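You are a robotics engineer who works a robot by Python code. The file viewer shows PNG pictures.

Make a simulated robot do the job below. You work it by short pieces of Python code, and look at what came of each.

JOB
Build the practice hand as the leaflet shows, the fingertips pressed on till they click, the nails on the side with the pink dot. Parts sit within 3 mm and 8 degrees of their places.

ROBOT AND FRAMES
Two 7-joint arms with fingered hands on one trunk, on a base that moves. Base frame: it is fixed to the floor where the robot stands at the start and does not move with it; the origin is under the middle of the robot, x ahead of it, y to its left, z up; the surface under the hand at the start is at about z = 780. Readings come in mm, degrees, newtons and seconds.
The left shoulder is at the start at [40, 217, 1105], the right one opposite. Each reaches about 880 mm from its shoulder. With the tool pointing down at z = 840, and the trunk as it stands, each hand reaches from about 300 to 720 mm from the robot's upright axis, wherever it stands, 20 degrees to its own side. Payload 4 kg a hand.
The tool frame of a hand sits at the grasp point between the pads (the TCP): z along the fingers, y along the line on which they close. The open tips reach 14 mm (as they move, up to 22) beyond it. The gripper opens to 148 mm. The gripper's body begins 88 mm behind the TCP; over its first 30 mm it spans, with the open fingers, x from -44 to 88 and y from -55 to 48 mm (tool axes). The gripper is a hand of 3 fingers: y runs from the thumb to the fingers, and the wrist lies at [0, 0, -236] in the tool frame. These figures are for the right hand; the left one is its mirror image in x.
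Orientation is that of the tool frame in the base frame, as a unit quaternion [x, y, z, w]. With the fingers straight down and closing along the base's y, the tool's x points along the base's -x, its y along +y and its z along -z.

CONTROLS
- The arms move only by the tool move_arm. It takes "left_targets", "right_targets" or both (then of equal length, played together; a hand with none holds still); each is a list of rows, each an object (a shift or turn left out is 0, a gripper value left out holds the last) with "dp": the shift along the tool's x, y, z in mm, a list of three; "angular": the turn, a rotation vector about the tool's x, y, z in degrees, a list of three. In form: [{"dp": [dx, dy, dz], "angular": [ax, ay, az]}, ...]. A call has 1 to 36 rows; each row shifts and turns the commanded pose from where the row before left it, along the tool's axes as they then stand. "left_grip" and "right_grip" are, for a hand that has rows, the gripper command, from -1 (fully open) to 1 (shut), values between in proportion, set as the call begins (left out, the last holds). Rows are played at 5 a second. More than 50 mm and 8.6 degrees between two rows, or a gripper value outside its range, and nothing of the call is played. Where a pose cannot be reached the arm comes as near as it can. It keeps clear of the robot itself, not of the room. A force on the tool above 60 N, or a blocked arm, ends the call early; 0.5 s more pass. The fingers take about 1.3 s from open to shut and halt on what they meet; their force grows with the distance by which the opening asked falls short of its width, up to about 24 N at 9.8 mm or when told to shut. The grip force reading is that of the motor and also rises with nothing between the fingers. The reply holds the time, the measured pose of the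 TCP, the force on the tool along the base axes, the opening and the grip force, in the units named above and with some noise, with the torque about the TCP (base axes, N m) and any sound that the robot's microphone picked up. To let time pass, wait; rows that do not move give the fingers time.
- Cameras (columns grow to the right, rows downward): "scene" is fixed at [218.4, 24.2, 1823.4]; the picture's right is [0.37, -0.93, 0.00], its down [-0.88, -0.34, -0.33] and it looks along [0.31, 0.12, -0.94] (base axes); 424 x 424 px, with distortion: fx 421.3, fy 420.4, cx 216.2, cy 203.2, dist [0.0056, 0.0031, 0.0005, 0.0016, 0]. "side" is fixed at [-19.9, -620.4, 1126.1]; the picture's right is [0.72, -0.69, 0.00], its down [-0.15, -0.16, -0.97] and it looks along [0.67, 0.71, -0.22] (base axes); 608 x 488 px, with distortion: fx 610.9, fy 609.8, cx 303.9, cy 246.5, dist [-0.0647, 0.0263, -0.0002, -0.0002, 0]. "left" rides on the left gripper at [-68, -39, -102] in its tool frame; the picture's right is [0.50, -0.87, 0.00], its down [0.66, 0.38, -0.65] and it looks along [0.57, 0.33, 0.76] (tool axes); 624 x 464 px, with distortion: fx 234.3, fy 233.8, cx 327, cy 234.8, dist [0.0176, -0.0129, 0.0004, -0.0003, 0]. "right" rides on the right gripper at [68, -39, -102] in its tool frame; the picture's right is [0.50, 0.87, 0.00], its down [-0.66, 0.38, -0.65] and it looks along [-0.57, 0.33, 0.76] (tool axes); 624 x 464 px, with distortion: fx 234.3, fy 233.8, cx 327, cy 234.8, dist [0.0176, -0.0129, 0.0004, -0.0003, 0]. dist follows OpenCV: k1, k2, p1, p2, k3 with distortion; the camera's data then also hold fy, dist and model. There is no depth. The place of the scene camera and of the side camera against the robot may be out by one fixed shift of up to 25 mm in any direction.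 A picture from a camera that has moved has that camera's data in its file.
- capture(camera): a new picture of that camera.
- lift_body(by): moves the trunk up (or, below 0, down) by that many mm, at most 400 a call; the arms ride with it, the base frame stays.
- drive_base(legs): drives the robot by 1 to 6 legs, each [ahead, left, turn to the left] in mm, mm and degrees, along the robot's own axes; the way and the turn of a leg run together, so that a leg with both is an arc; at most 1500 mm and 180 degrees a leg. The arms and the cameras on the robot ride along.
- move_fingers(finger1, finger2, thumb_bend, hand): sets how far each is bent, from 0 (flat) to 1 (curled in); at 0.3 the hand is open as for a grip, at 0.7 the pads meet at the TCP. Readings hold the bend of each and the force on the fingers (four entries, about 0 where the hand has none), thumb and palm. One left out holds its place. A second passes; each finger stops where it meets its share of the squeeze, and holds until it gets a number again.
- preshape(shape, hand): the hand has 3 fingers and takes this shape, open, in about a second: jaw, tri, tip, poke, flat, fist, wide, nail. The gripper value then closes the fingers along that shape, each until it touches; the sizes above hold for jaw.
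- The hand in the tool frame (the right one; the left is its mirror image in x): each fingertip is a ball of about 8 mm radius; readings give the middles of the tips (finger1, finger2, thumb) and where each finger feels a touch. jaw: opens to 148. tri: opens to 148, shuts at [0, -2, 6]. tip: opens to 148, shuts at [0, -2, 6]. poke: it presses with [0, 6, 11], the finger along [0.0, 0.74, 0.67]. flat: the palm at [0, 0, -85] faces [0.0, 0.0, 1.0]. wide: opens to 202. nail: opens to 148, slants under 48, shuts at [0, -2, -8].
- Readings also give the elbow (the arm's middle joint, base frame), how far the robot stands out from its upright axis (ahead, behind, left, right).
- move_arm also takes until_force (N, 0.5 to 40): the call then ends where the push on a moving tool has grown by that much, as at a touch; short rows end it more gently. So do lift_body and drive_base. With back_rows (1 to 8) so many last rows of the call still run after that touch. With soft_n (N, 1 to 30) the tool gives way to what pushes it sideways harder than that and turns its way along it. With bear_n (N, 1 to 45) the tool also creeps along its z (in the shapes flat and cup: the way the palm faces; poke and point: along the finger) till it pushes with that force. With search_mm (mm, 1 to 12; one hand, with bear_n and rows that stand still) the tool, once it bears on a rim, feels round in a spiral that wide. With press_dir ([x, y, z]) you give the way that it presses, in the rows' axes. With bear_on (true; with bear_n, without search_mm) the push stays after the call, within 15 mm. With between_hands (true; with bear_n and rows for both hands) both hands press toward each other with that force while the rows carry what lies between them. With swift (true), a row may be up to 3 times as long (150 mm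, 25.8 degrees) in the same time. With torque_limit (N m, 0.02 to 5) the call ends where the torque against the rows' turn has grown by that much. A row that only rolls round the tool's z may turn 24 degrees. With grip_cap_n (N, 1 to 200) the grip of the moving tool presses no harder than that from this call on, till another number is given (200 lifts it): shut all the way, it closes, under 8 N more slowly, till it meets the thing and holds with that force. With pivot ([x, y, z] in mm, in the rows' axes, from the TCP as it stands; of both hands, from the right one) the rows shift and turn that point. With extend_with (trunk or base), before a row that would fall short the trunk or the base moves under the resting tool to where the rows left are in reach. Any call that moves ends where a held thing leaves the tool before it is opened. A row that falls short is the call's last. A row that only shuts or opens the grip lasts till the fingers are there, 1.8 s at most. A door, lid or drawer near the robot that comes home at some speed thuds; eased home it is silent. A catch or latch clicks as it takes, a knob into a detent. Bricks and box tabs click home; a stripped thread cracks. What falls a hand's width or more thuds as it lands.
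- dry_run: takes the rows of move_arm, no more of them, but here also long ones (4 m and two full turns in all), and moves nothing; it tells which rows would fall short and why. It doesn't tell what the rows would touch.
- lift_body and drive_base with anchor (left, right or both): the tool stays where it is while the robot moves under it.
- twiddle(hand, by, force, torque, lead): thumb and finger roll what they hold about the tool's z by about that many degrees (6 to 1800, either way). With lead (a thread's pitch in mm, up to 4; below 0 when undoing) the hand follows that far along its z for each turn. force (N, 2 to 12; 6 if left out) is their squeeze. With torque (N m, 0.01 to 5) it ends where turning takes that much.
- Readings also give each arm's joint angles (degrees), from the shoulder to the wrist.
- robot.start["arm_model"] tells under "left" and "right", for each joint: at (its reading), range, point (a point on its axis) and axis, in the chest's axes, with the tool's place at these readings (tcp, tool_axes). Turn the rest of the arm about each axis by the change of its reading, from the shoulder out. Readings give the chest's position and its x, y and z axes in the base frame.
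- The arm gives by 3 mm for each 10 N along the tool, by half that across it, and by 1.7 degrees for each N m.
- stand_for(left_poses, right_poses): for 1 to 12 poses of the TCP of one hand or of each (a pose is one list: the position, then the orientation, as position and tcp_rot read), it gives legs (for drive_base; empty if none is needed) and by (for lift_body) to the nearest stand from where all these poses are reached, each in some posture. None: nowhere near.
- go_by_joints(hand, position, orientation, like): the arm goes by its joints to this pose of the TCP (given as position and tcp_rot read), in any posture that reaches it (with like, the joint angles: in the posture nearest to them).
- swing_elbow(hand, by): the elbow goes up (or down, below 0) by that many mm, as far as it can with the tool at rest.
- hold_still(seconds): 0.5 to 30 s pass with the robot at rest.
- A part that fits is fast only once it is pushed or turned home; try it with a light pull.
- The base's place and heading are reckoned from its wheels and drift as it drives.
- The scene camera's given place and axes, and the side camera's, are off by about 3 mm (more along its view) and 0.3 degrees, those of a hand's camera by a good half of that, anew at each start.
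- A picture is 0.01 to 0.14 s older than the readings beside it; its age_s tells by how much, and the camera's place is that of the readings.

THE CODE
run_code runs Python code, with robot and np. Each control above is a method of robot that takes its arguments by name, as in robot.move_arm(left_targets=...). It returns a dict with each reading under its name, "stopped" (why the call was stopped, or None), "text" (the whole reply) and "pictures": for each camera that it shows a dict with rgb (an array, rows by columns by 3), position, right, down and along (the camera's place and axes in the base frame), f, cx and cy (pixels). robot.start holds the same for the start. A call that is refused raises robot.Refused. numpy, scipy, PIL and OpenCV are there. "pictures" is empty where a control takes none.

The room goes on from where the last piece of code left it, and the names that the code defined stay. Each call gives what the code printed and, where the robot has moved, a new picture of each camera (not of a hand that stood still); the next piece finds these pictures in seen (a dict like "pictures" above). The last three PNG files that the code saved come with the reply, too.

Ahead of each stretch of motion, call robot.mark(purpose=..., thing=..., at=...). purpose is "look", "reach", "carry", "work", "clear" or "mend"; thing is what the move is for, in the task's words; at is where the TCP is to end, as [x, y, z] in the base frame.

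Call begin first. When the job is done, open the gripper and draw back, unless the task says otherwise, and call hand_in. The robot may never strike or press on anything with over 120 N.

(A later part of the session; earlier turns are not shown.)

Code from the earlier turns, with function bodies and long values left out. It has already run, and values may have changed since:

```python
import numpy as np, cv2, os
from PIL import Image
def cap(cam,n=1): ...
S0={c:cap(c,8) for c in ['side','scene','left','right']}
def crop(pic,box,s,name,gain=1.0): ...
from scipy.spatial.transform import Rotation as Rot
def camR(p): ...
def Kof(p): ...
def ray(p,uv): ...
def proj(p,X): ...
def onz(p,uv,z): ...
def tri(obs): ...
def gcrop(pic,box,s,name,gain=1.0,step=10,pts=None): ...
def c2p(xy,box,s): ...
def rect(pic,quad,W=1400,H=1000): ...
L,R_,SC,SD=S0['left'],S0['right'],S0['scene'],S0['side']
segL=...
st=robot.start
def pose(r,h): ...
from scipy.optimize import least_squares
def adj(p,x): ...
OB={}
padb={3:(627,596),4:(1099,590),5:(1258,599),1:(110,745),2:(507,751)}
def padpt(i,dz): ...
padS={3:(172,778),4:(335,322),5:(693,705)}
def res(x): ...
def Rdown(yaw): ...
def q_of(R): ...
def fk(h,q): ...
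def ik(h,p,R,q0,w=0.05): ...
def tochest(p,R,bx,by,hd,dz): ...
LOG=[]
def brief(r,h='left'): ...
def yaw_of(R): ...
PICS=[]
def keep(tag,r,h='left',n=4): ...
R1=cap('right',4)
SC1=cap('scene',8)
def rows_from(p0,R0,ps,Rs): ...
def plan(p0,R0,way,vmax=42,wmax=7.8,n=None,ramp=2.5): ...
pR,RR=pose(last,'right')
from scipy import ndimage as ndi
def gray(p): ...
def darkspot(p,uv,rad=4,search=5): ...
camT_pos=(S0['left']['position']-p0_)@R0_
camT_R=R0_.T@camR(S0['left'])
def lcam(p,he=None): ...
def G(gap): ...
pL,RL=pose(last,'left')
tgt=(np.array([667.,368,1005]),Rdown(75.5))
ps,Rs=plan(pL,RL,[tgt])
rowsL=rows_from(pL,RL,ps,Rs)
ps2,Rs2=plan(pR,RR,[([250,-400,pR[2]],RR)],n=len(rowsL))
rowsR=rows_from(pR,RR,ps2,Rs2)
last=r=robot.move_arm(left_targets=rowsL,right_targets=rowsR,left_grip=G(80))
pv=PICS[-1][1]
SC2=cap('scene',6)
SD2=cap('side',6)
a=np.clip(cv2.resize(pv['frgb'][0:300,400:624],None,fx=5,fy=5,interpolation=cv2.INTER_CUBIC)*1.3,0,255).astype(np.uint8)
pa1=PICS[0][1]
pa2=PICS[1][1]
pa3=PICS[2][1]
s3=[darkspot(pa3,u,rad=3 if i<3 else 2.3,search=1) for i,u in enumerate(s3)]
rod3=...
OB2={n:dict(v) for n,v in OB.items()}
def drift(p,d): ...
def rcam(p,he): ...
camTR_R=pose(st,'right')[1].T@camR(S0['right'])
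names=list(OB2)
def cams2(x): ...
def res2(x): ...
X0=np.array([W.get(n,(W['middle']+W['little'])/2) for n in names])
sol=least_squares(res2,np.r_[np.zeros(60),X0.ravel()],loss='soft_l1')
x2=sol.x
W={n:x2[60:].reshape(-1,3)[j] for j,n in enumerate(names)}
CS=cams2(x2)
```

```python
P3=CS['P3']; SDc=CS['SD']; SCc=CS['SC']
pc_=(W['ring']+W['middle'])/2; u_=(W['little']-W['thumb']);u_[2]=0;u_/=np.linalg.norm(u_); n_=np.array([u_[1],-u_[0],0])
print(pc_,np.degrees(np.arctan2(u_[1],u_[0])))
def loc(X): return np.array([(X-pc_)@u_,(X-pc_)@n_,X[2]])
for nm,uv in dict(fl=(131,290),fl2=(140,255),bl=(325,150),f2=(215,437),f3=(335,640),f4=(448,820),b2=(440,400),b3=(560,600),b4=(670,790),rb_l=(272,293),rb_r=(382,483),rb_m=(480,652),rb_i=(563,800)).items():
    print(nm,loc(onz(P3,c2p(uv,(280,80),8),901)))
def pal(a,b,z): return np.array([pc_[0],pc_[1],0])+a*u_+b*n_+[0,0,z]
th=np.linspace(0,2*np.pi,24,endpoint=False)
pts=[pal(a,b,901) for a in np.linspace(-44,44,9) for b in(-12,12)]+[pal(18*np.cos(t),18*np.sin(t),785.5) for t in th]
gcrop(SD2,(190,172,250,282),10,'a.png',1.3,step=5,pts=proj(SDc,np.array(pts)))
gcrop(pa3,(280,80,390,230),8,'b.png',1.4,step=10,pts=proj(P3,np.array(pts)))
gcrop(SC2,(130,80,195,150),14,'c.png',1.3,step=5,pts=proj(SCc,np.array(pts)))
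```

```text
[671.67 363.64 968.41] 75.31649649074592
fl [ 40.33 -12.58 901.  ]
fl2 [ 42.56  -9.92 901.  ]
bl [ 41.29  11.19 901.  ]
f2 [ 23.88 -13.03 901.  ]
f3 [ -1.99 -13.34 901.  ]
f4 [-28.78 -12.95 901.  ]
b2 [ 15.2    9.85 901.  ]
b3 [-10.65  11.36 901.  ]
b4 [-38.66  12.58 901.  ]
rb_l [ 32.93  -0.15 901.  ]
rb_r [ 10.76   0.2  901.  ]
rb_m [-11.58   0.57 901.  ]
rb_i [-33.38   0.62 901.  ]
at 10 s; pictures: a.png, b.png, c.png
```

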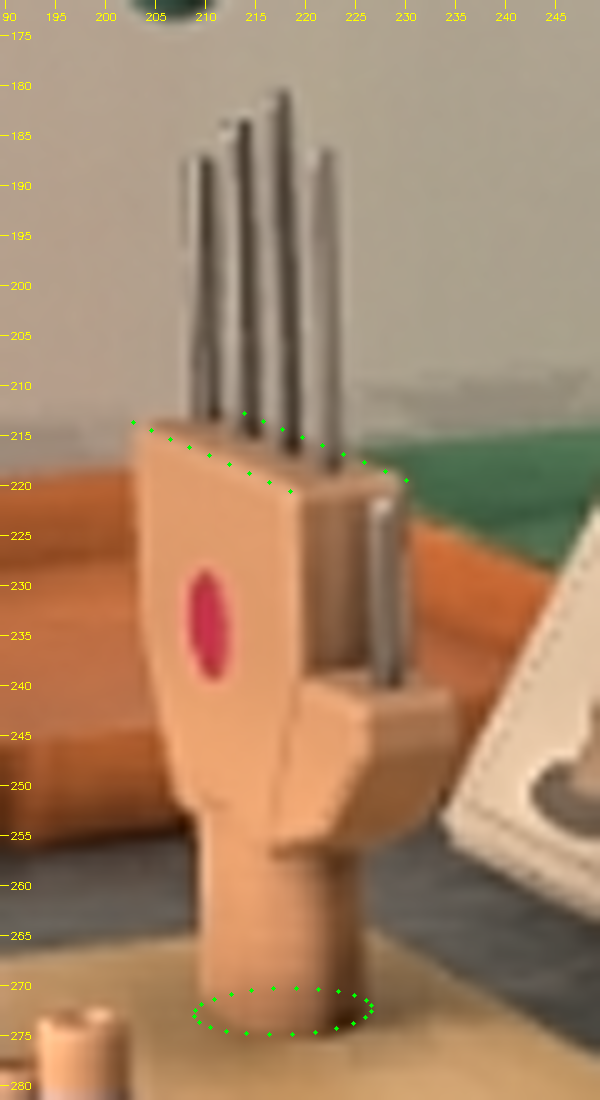

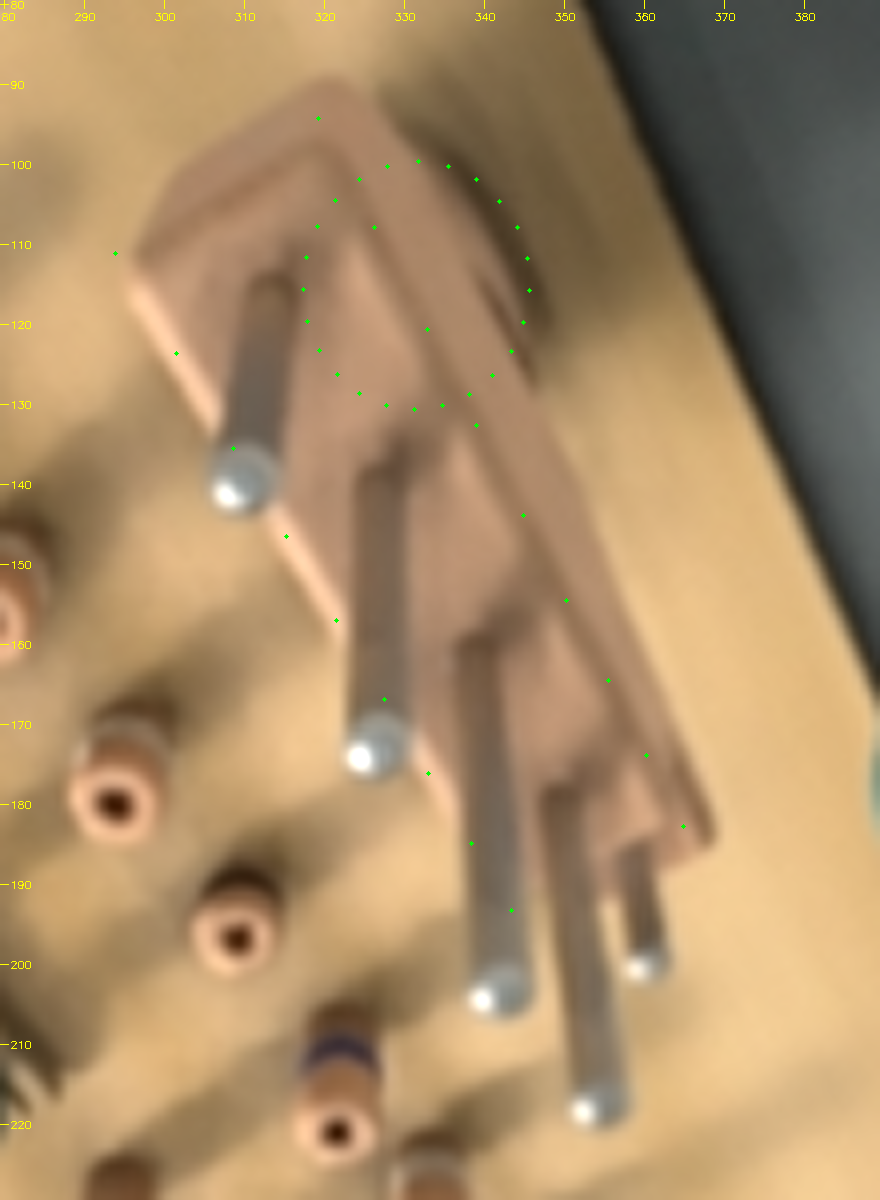

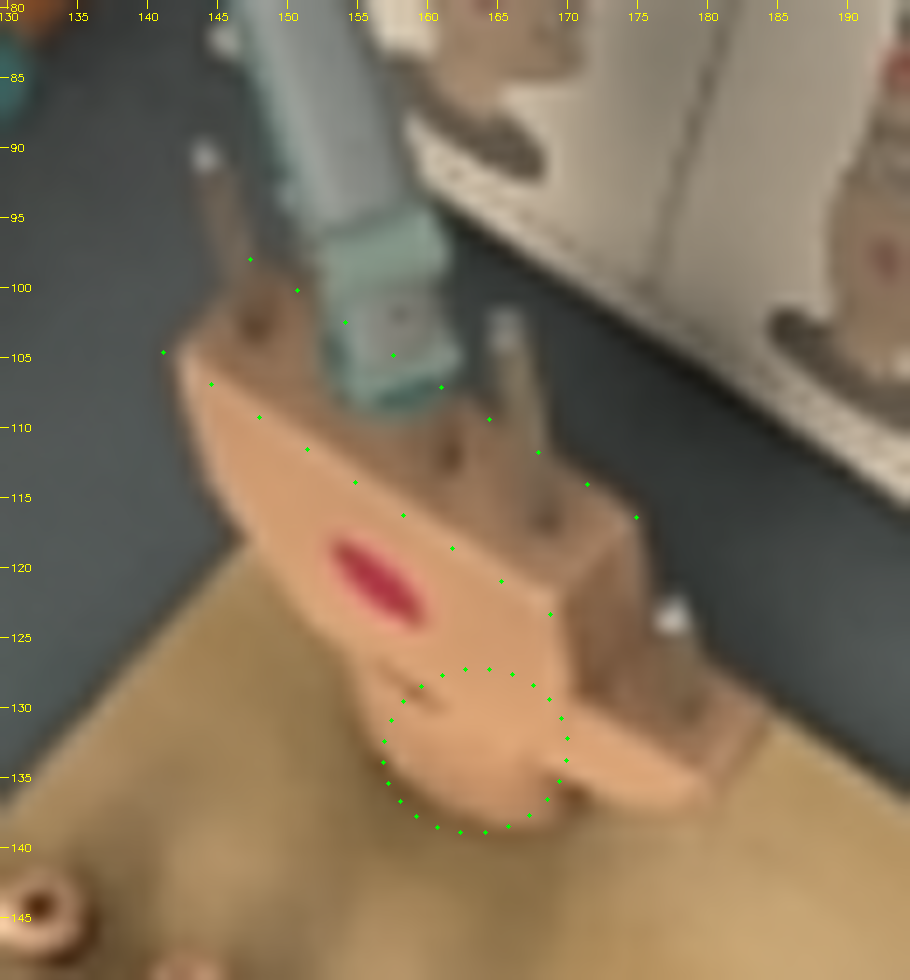

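```python
CMD=list(pose(last,'left')); CMD[1]=Rdown(75.4)
def mv(way,grip=None,vmax=42,wmax=7.8,n=None,ramp=2.5,extra=0,show=True,**kw):
    global last,CMD
    way=[(np.array(w[0],float),Rdown(w[1]) if np.isscalar(w[1]) else w[1]) for w in way]
    ps,Rs=plan(CMD[0],CMD[1],way,vmax,wmax,n,ramp); rows=rows_from(CMD[0],CMD[1],ps,Rs)
    rows+=[dict(dp=[0,0,0],angular=[0,0,0])]*extra
    if grip is not None: kw['left_grip']=grip
    r=robot.move_arm(left_targets=rows,**kw); last=r
    p,R=pose(r,'left')
    if r['stopped']: CMD=[p,way[-1][1] if np.linalg.norm(Rot.from_matrix(R@way[-1][1].T).as_rotvec())<.03 else R]
    else: CMD=[way[-1][0].copy(),way[-1][1].copy()]
    LOG.append((way[-1][0],r))
    if show: brief(r); print('   rows',len(rows),'err',p-way[-1][0],'rot',np.degrees(Rot.from_matrix(R@way[-1][1].T).as_rotvec()))
    return r
def grip(g,n=1,**kw):
    global last
    last=r=robot.move_arm(left_targets=[dict(dp=[0,0,0],angular=[0,0,0])]*n,left_grip=g,**kw); LOG.append((CMD[0],r)); brief(r)
    print('   tips',r['left_fingertips'],'ff',r['left_finger forces']); return r
def campose(p):  # tool pose implied by the picture's camera data
    Rt=camR(p)@camT_R.T; return p['position']-Rt@camT_pos,Rt
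def look(tag,n=4):
    p=keep(tag,last,n=n); a,B=campose(p); print('   cam-implied tool',a,'yaw %.2f'%yaw_of(B),'minus reading',a-pose(last,'left')[0]); return p
g_=pal(0,-6.7,896)
robot.mark(purpose='reach',thing='palm',at=g_.tolist())
r=mv([(g_+[0,0,70],75.3),(g_,75.3)],vmax=25)
pv=look('palm_low')
gcrop(pv,(150,40,500,400),3,'a.png',1.2,step=20)
```

```text
t 11.5 stop None p [663.7 365.4 896.3] yaw 75.4 zax [-0.001, 0.002, -1.0] F [0.8, 1.4, -0.1] M [-0.02, -0.01, -0.02] gap 79.1 gf 0.0
   > left joints allow a turn about the tool's z of: [150.0, -190.0]
   rows 7 err [-1.49  0.07  0.3 ] rot [0.09 0.07 0.07]
   cam-implied tool [662.85 369.15 898.94] yaw 75.25 minus reading [-0.85  3.75  2.64]
at 12 s; pictures: scene, left, side, a.png
```

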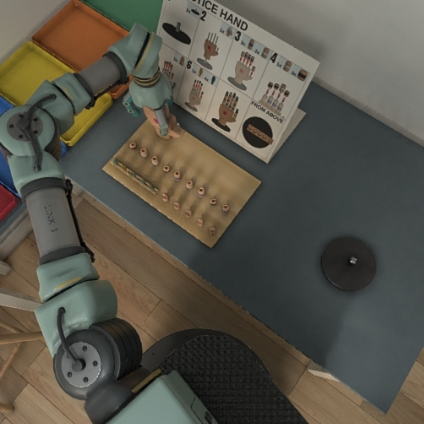

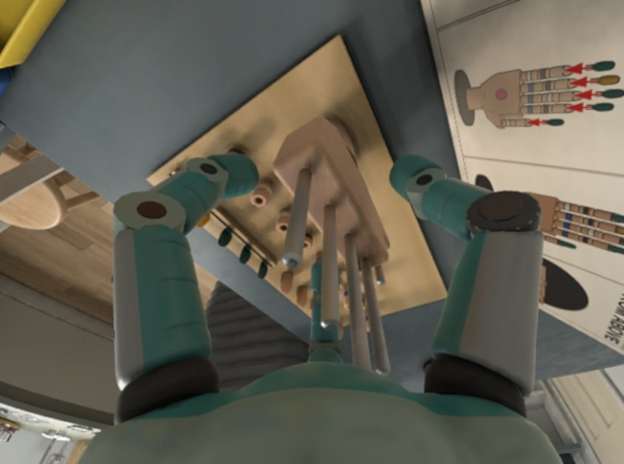

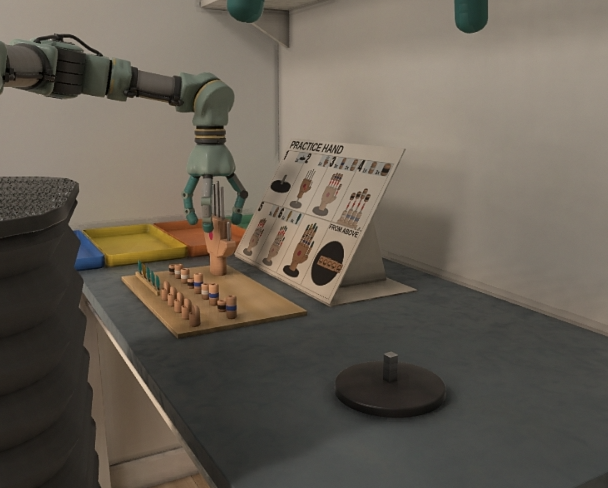

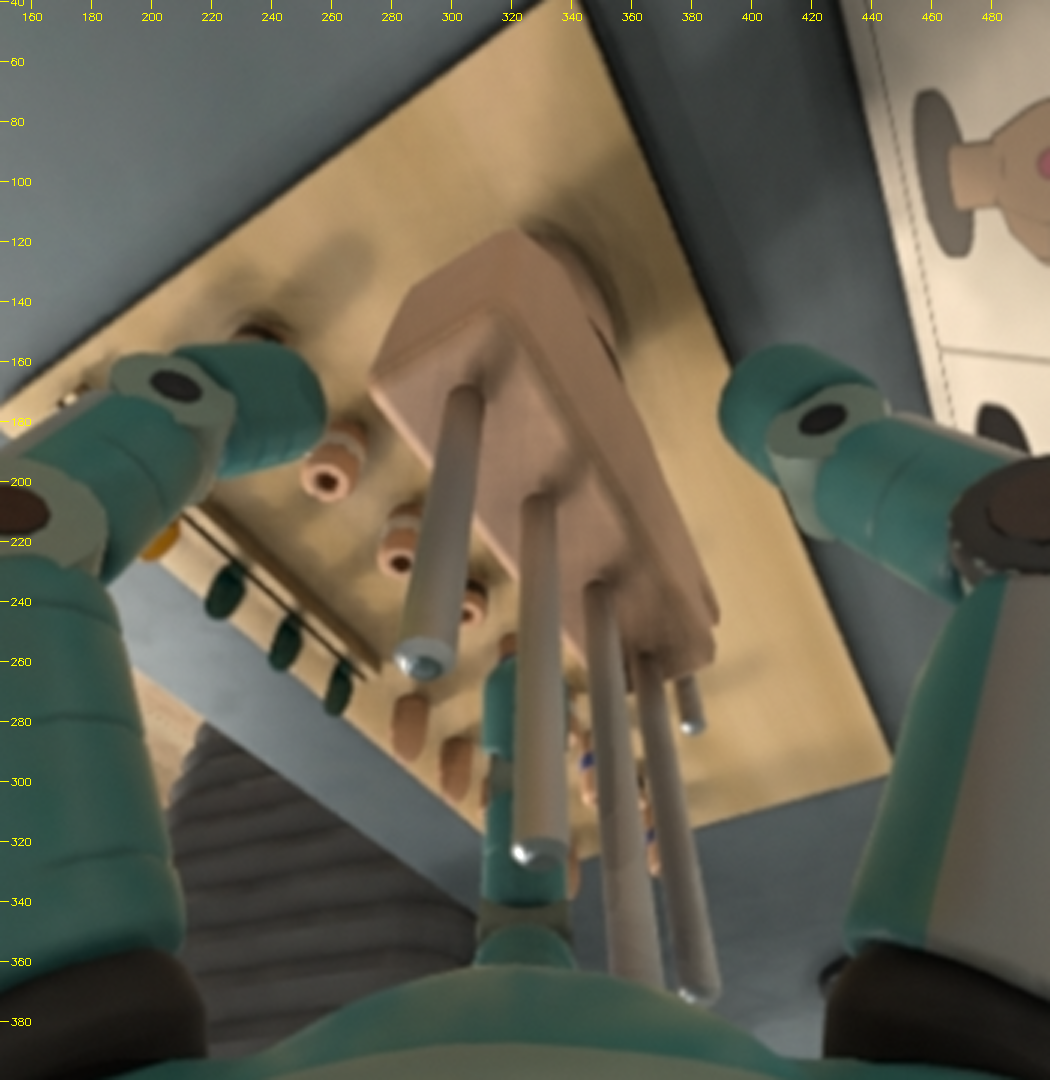

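```python
pa4=PICS[-1][1]
for t,p,a,B in PICS: print(t,(p['position']-a)@B,np.degrees(Rot.from_matrix(B.T@camR(p)@camT_R.T).as_rotvec()))
c4=lcam(pa4)
pts=[W[n] for n in['little','ring','index','thumb','s1','s2','A','C']]+[pal(a,0,901) for a in(-33,-11,11,33)]
gcrop(pa4,(240,140,400,380),5,'a.png',1.4,step=10,pts=proj(c4,np.array(pts)))
print(proj(c4,np.array(pts)))
print(darkspot(pa4,proj(c4,W['s1'])),darkspot(pa4,proj(c4,W['s2'])))
```

```text
afterturn [ -66.17  -39.08 -103.51] [ 0.01 -0.03  0.07]
afterlift [ -67.46  -40.2  -103.41] [ 0.02 -0.11  0.  ]
palm_hover [ -68.99  -37.98 -102.38] [ 0.08 -0.01  0.03]
palm_low [ -68.88  -38.32 -104.58] [ 0.03 -0.09  0.11]
[[292.48 259.94]
 [330.94 324.11]
 [383.2  370.41]
 [381.06 281.77]
 [258.98 200.55]
 [283.74 227.92]
 [147.7  180.  ]
 [449.6  296.02]
 [364.89 258.62]
 [348.94 235.12]
 [329.67 206.73]
 [305.87 171.65]]
[258.36 200.28] [283.65 227.52]
at 12 s; pictures: a.png
```

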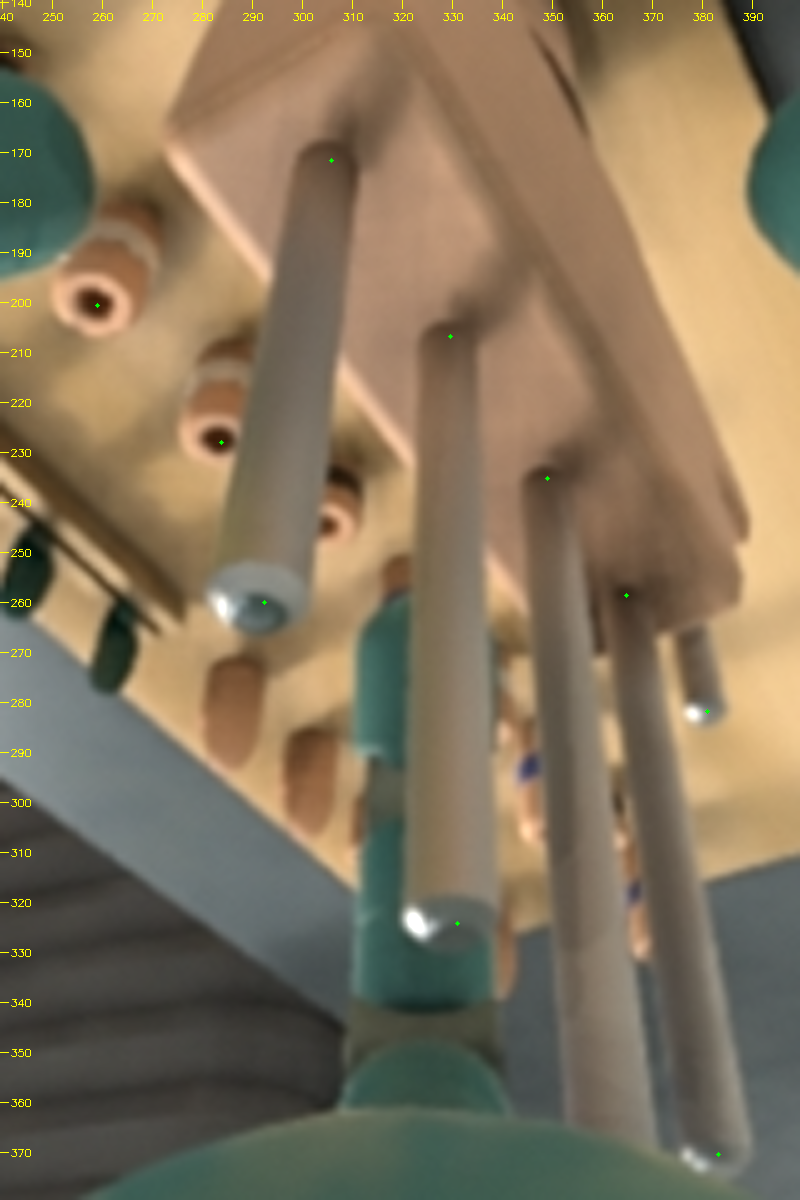

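```python
r=grip(1.0)
print(r['text'])
pv=look('palm_grip')
SD3=cap('side',4)
gcrop(pv,(240,100,420,380),4,'a.png',1.4,step=10,pts=proj(lcam(pv),np.array(pts)))
gcrop(SD3,(170,140,270,290),7,'b.png',1.3,step=10,pts=proj(SDc,np.array(pts)))
```

```text
t 13.8 stop None p [663.7 365.5 896.2] yaw 75.4 zax [-0.001, 0.002, -1.0] F [-1.0, 0.3, 0.6] M [0.02, -0.02, -0.01] gap 34.7 gf 23.7
   > left joints allow a turn about the tool's z of: [150.0, -190.0]
   tips [[-15.6, 12.3, 5.5], [16.5, 11.7, 4.4], [-1.0, -26.7, 6.3]] ff [4.1, 3.6, 0.1, 0.1, 7.7, 0.0]
time: 13.8
left_position: [663.7, 365.5, 896.2]
left_tcp_rot: [-0.611, 0.791, 0.001, 0.0]
left_ft_force: [-1.0, 0.3, 0.6]
left_mean force: [0.12, 0.18, 0.05]
left_moment: [0.02, -0.02, -0.01]
left_finger_gap: 34.7
left_grasp_force: 23.7
left_shape: jaw
left_bend: [0.64, 0.64, 0.59]
left_finger forces: [4.1, 3.6, 0.1, 0.1, 7.7, 0.0]
left_fingertips: [[-15.6, 12.3, 5.5], [16.5, 11.7, 4.4], [-1.0, -26.7, 6.3]]
left_touch: [[-16.0, 6.3, 4.7], [17.0, 5.4, 4.0], [-0.2, -21.0, 5.8]]
left_joint angles: [106.0, 76.0, -118.1, 70.9, -110.9, 95.0, -23.0]
left_elbow: [393.0, 430.5, 1183.9]
right_position: [248.9, -401.6, 1172.6]
right_tcp_rot: [0.234, 0.972, 0.0, -0.002]
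right_ft_force: [-0.3, 0.6, 0.1]
right_mean force: [0.0, 0.09, -0.09]
right_moment: [0.04, -0.02, 0.02]
right_finger_gap: 147.7
right_grasp_force: 0.1
right_shape: jaw
right_bend: [0.3, 0.3, 0.3]
right_finger forces: [0.0, 0.1, 0.1, 0.0, 0.0, 0.0]
right_fingertips: [[70.9, 41.4, 5.9], [-70.5, 40.8, 6.3], [-0.4, -81.4, 6.6]]
right_joint angles: [125.8, 48.2, -91.9, 106.9, -109.4, 134.7, 102.6]
right_elbow: [14.2, -534.0, 1318.7]
left joints allow a turn about the tool's z of: [150.0, -190.0]
trunk travel left (down, up): [-335.0, 171.0]
robot x, y, heading: [0.1, 1.8, -27.1]
stands out: [495.0, 276.0, 731.0, 535.0]
chest position: [4.2, -1.1, 1164.1]
chest axes: [[0.8908, -0.4543, -0.0037], [0.4543, 0.8909, -0.0012], [0.0039, -0.0006, 1.0]]
   cam-implied tool [662.86 369.13 898.84] yaw 75.24 minus reading [-0.84  3.63  2.64]
at 14 s; pictures: scene, left, side, a.png, b.png
```

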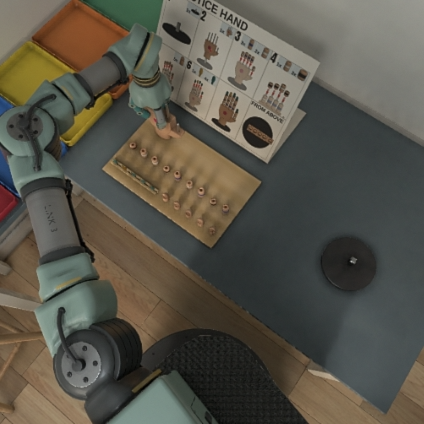

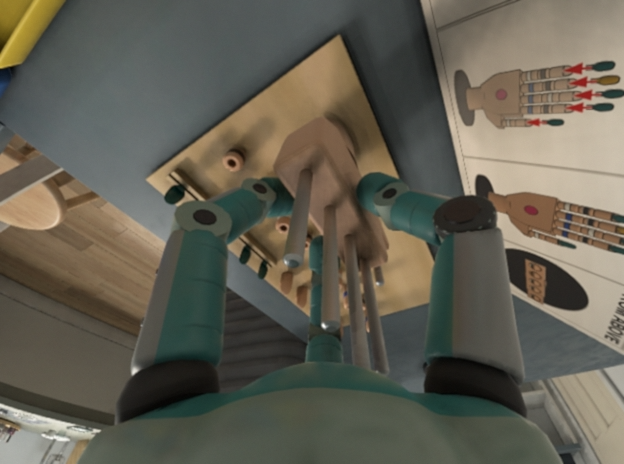

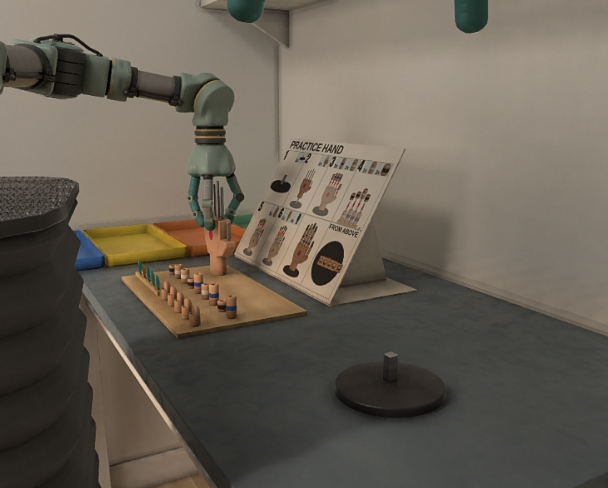

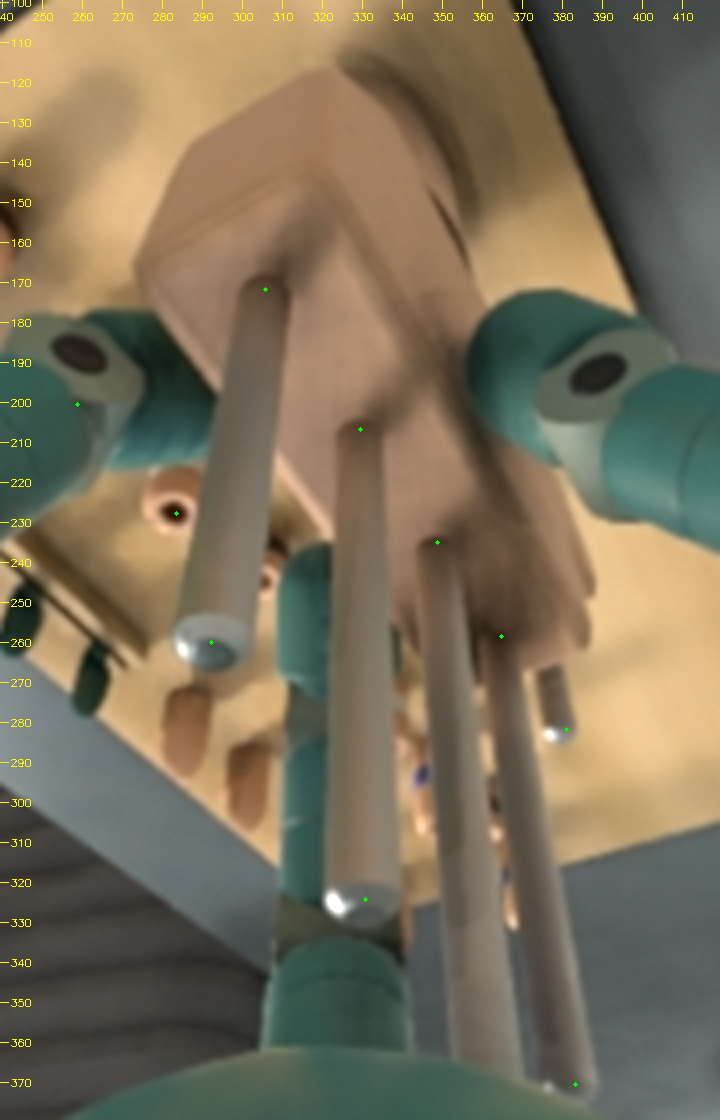

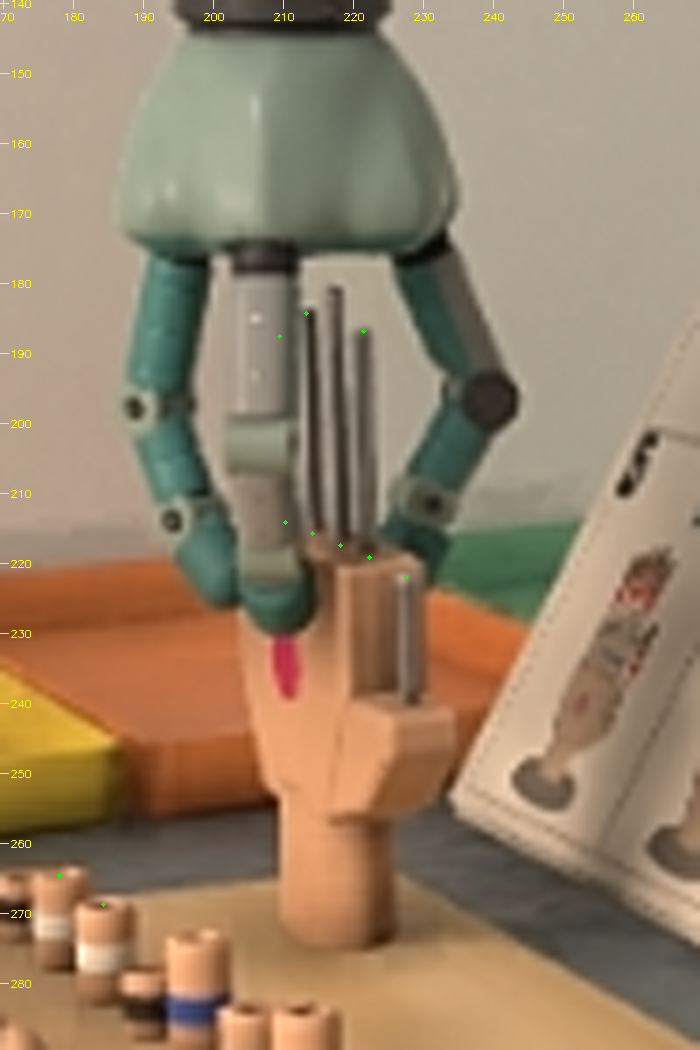

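```python
def ortho(p,c,z,half,s,name=None,gain=1.,ang=0):
    n=int(2*half*s); g=(np.arange(n)+.5)/s-half
    a,b=np.meshgrid(g,g); ca,sa=np.cos(np.radians(ang)),np.sin(np.radians(ang))
    x=-b;y=-a  # up=+x, left=+y
    X=np.stack([c[0]+ca*x-sa*y,c[1]+sa*x+ca*y,np.full_like(a,z)],-1); uv=proj(p,X).astype(np.float32)
    im=cv2.remap(p['frgb'],uv[...,0],uv[...,1],cv2.INTER_CUBIC)
    if name: Image.fromarray(np.clip(im*gain,0,255).astype(np.uint8)).save(name)
    return im,X
ims=[]
for nm in['R','R1','SC']:
    p=dict(CS[nm]); 
    if nm=='SC': p['frgb']=SC1['frgb']
    im,X=ortho(p,W['post'],827,14,15); g=im.mean(2); face=np.median(g[190:230,190:230]); bg=np.median(g[:40])
    gn=np.clip((g-bg)/(face-bg),0,0.8)/0.8
    def f(q):
        c,s_=np.cos(np.radians(q[2])),np.sin(np.radians(q[2])); dx=X[...,0]-q[0];dy=X[...,1]-q[1]
        a=c*dx+s_*dy;b=-s_*dx+c*dy
        from scipy.special import erf
        m=0.25*(erf((q[3]-a)/q[5])+erf((q[3]+a)/q[5]))*(erf((q[4]-b)/q[5])+erf((q[4]+b)/q[5]))
        return (np.clip(m,0,.8)/.8-gn)[::3,::3].ravel()
    s=least_squares(f,[W['post'][0],W['post'][1],-8,6,6,2]); print(nm,s.x); ims.append(np.clip(im*1.5,0,255))
Image.fromarray(np.hstack(ims).astype(np.uint8)).save('a.png')
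gcrop(SD3,(372,343,408,390),20,'b.png',1.8,step=5)
```

```text
R [ 513.99 -202.74   -8.08    6.66    6.01    1.16]
R1 [ 515.04 -202.83  -11.37    5.27    6.13    1.78]
SC [ 514.04 -202.68   -5.87    7.09    6.14    1.34]
at 14 s; pictures: a.png, b.png
```

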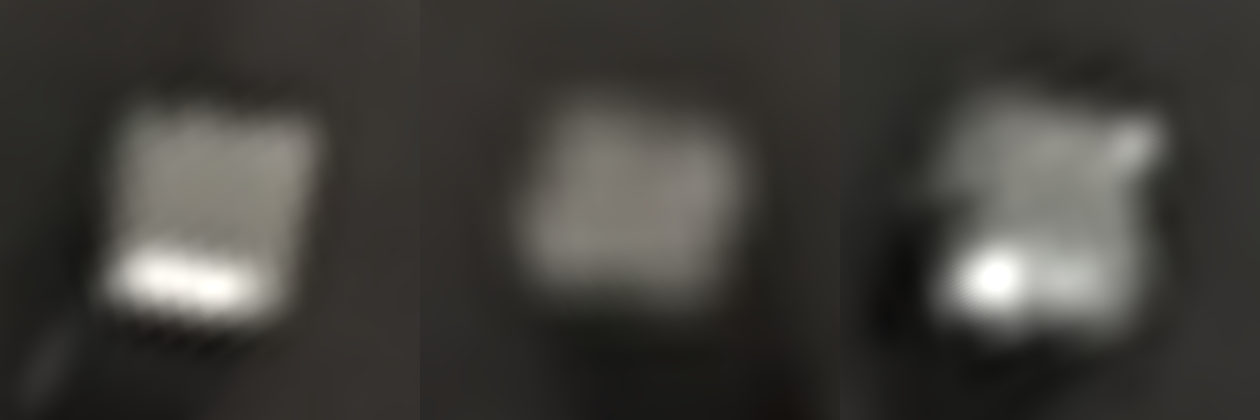

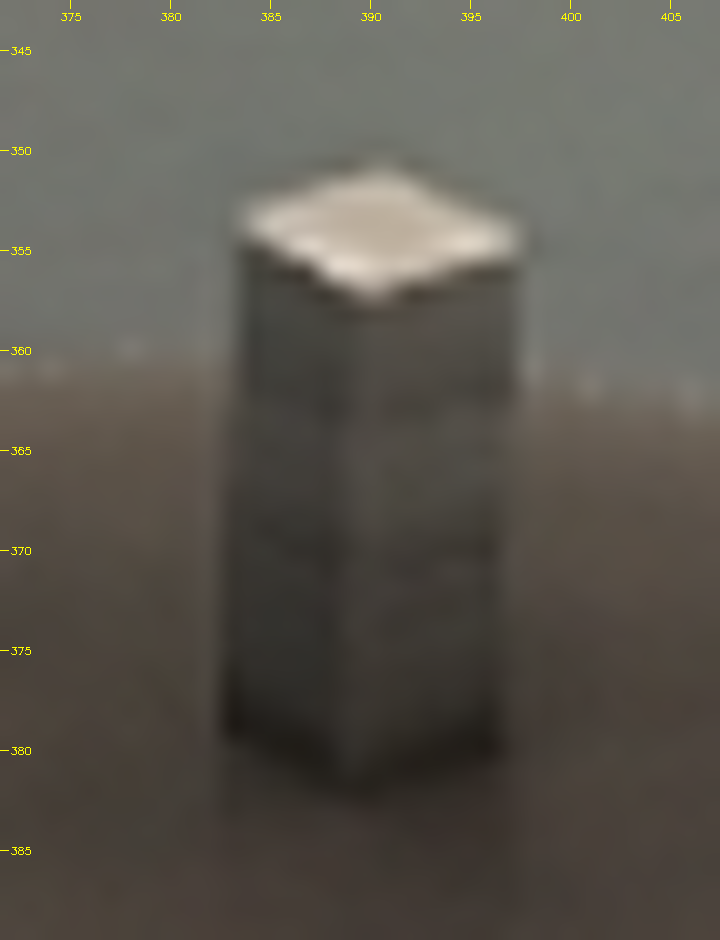

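```python
yawP=82.0
nP=np.array([np.cos(np.radians(yawP-90)),np.sin(np.radians(yawP-90)),0]); uP=np.array([-nP[1],nP[0],0])
post=np.array([514.3,-202.7,827.])
off_=pal(0,0,0)-CMD[0]; a_,b_=off_@u_,off_@n_
h_=post-a_*uP-b_*nP; h_[2]=896+(827+12-785.5)
print(h_)
robot.mark(purpose='carry',thing='palm',at=h_.tolist())
s_=CMD[0].copy()
r=mv([(s_+[0,0,35],75.3),(s_+[-25,-70,70],76),(h_+[15,55,16],81),(h_,yawP)],vmax=36,ramp=4,extra=2)
print(r['left_mean force'],r['left_finger forces'],r['left_fingertips'])
pv=look('palm_over'); SD4=cap('side',6); SC4=cap('scene',4); R4=cap('right',4)
gcrop(SD4,(335,200,450,420),5,'a.png',1.5,step=10)
gcrop(pv,(200,40,450,380),3,'b.png',1.4,step=10)
```

```text
[ 507.67 -201.77  949.5 ]
t 19.5 stop None p [ 508.1 -200.1  948.1] yaw 82.3 zax [0.007, 0.004, -1.0] F [0.8, -0.2, -1.4] M [-0.02, 0.04, -0.04] gap 31.1 gf 24.3
   > left joints allow a turn about the tool's z of: [220.0, -140.0]
   rows 24 err [ 0.43  1.67 -1.4 ] rot [ 0.21 -0.42  0.3 ]
[-0.01, 0.06, -1.45] [16.3, 15.4, 0.0, 0.0, 30.5, 0.1] [[-7.1, 7.9, 1.8], [8.1, 7.5, 2.2], [0.2, -28.0, 5.6]]
   cam-implied tool [ 506.36 -198.29  948.14] yaw 82.19 minus reading [-1.74  1.81  0.04]
at 19 s; pictures: scene, left, side, a.png, b.png
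```

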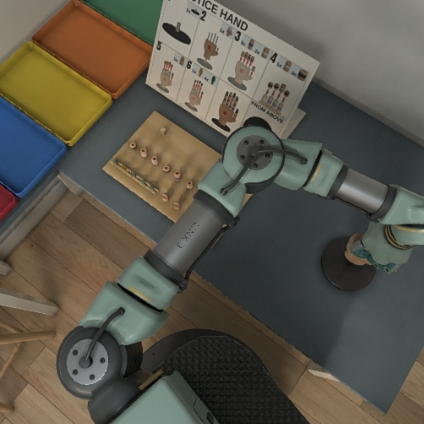

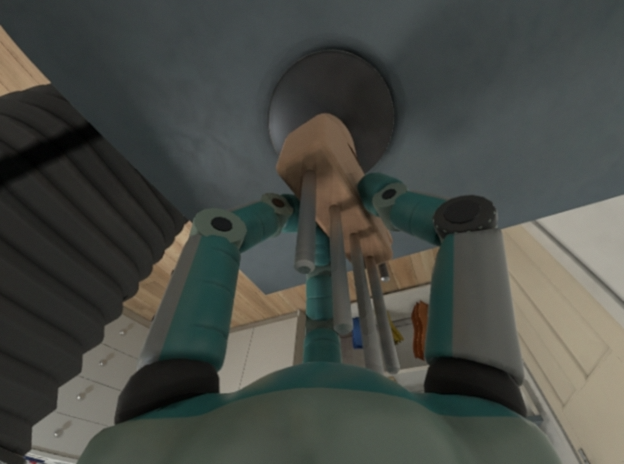

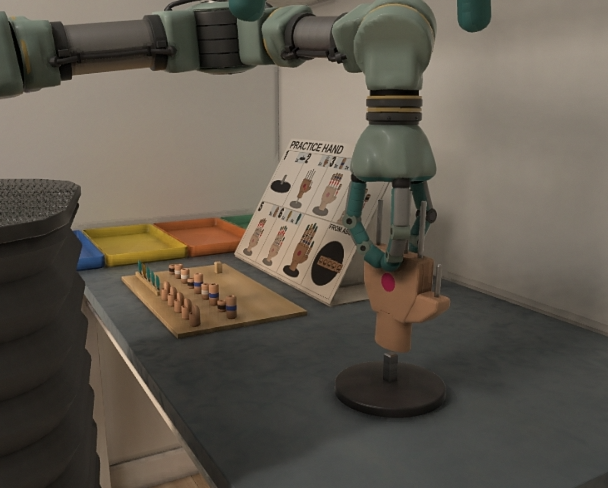

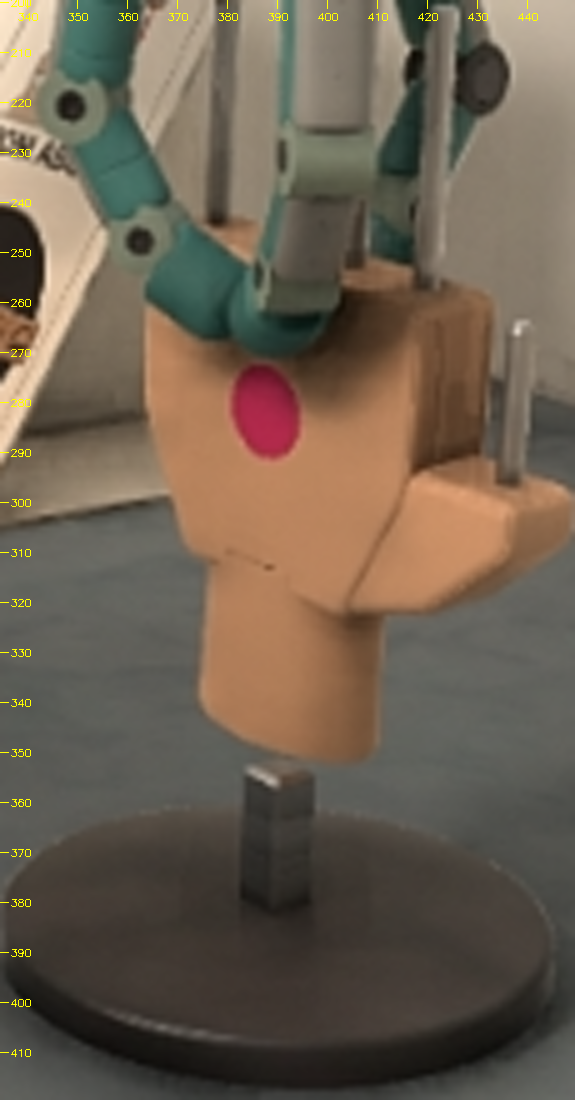

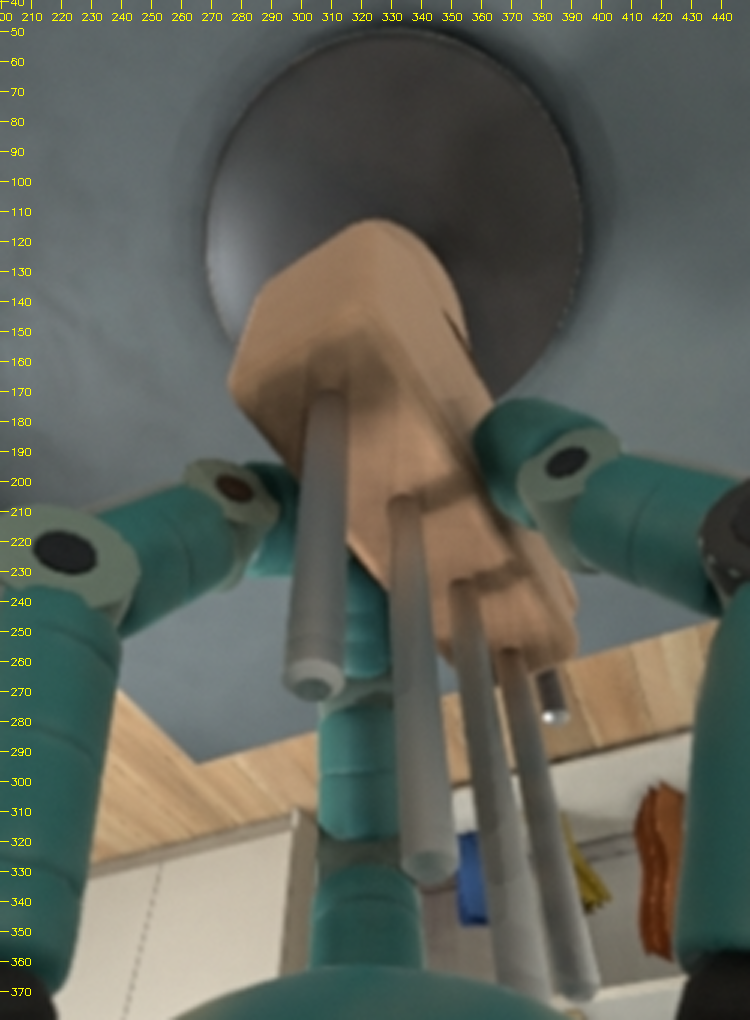

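```python
pa6=PICS[-1][1]
gcrop(pa6,(285,150,405,385),5,'a.png',1.6,step=10)
gcrop(SD4,(365,190,455,310),9,'b.png',1.5,step=5)
gcrop(R4,(375,200,450,300),10,'c.png',1.5,step=5)
```

```text
at 19 s; pictures: a.png, b.png, c.png
```

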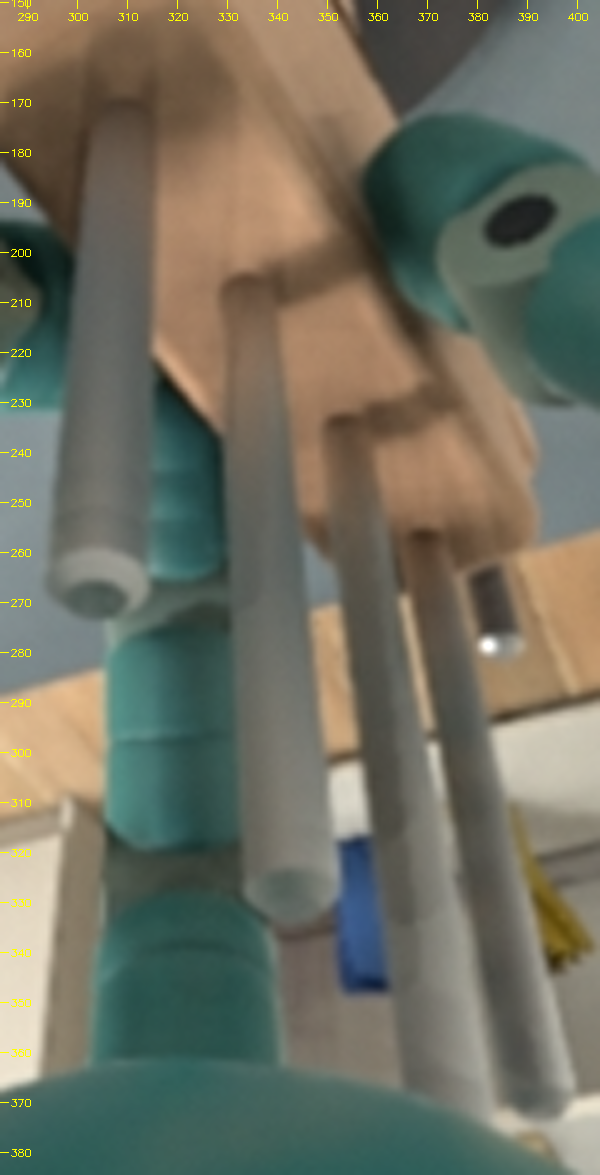

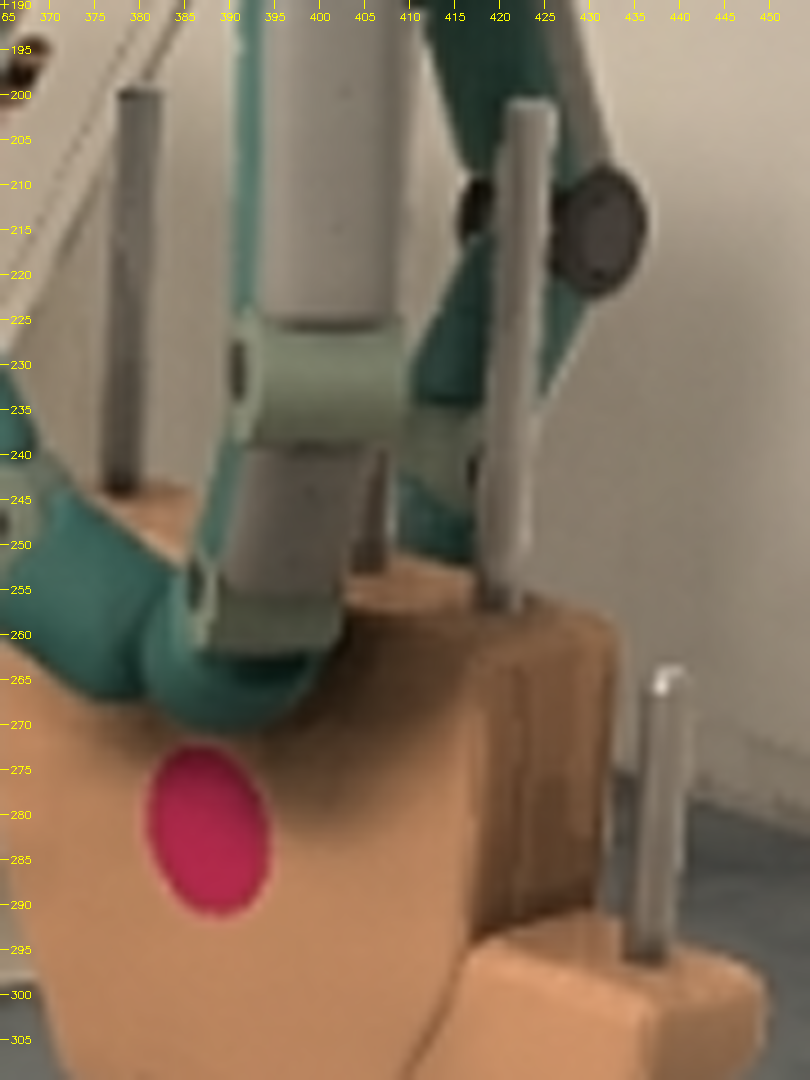

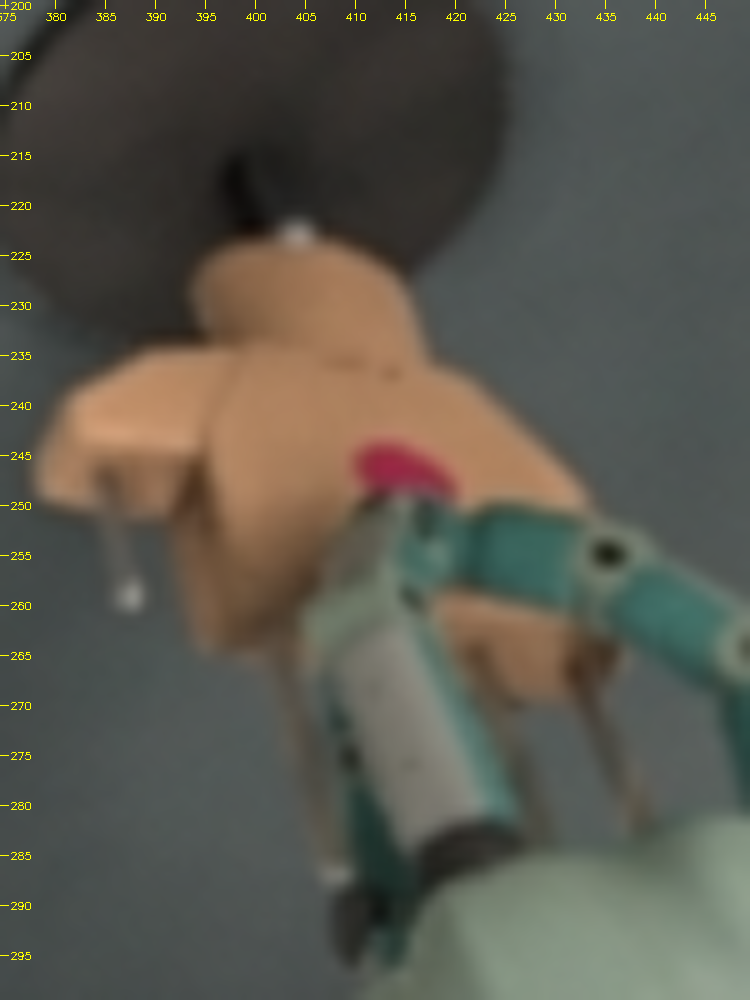

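```python
def samp(p,uv):
    uv=np.asarray(uv,np.float64); f=p['frgb']
    return np.stack([ndi.map_coordinates(f[...,c],[uv[...,1],uv[...,0]],order=3,mode='nearest') for c in range(3)],-1)
def disc_edges(p,c,z,angs,r0=62,span=8,ch=(0,.3,.7)):
    out=[]
    rr=np.arange(r0-span,r0+span,.1); A=np.radians(angs)[:,None]
    X=np.stack([c[0]+rr*np.cos(A),c[1]+rr*np.sin(A),np.full((len(angs),len(rr)),z)],-1)
    I=samp(p,proj(p,X))@np.array(ch)
    return I,X
c6=lcam(pa6)
im,X=ortho(c6,post,791,80,6,'a.png',2.2)
imS,X=ortho(dict(SDc,frgb=SD4['frgb']),post,791,80,6,'b.png',2.0)
AL=dict(little=33,ring=11,middle=-11,index=-33,thumb=-61); HT=dict(little=169.8,ring=178.8,middle=187,index=178.6,thumb=114.4)
obsL={('little',1):(98,583),('ring',1):(290,893),('index',1):(536,1092),('thumb',1):(501,644),('little',0):(118,118),('ring',0):(251,288),('middle',0):(350,428),('index',0):(428,541)}
obsS={('little',1):(140,99),('index',1):(531,109),('thumb',1):(668,680),('little',0):(120,488),('middle',0):(369,567),('index',0):(499,606),('thumb',0):(646,958)}
def mpt(k): return np.array([0,AL[k[0]],HT[k[0]] if k[1] else (115.5 if k[0]!='thumb' else 77.5)])
def palmT(x): return Rot.from_rotvec(np.radians([x[3],x[4],0])).as_matrix()@Rot.from_euler('z',x[5],degrees=True).as_matrix(),x[:3]
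def f(x,use=(1,1)):
    Rm,t=palmT(x); r=[]
    for k,uv in obsL.items(): r+=list(use[0]*(proj(c6,Rm@mpt(k)+t)-c2p(uv,(285,150),5))/.6)
    for k,uv in obsS.items(): r+=list(use[1]*(proj(SDc,Rm@mpt(k)+t+x[6:9])-c2p(uv,(365,190),9))/.3)
    return np.r_[r,x[6:9]/2]
for use in[(1,0),(0,1),(1,1)]:
    s=least_squares(f,[514,-202,839,0,0,-8,0,0,0],args=(use,)); print(use,s.x,s.cost)
xp=s.x; print(s.fun)
```

```text
(1, 0) [ 518.69 -200.03  834.48    2.18   -0.6    -6.77    0.      0.      0.  ] 14.64336784281566
(0, 1) [ 532.14 -191.74  835.48    2.86   -1.75   -5.48    0.     -0.      0.  ] 11.276385369986054
(1, 1) [ 519.13 -200.04  834.46    2.18   -0.76   -6.61    4.32    1.82    2.56] 39.61500246344755
[-1.3   0.69 -0.22 -0.55  0.98  1.1   1.72 -0.02  3.32  0.91 -0.9   0.24 -1.65 -1.45 -1.11 -2.12  1.47 -3.04 -0.22 -1.21  0.44 -2.74  1.16  2.63
 -1.36  1.03 -1.4   1.43 -0.13  2.31  2.16  0.91  1.28]
at 19 s; pictures: a.png, b.png
```

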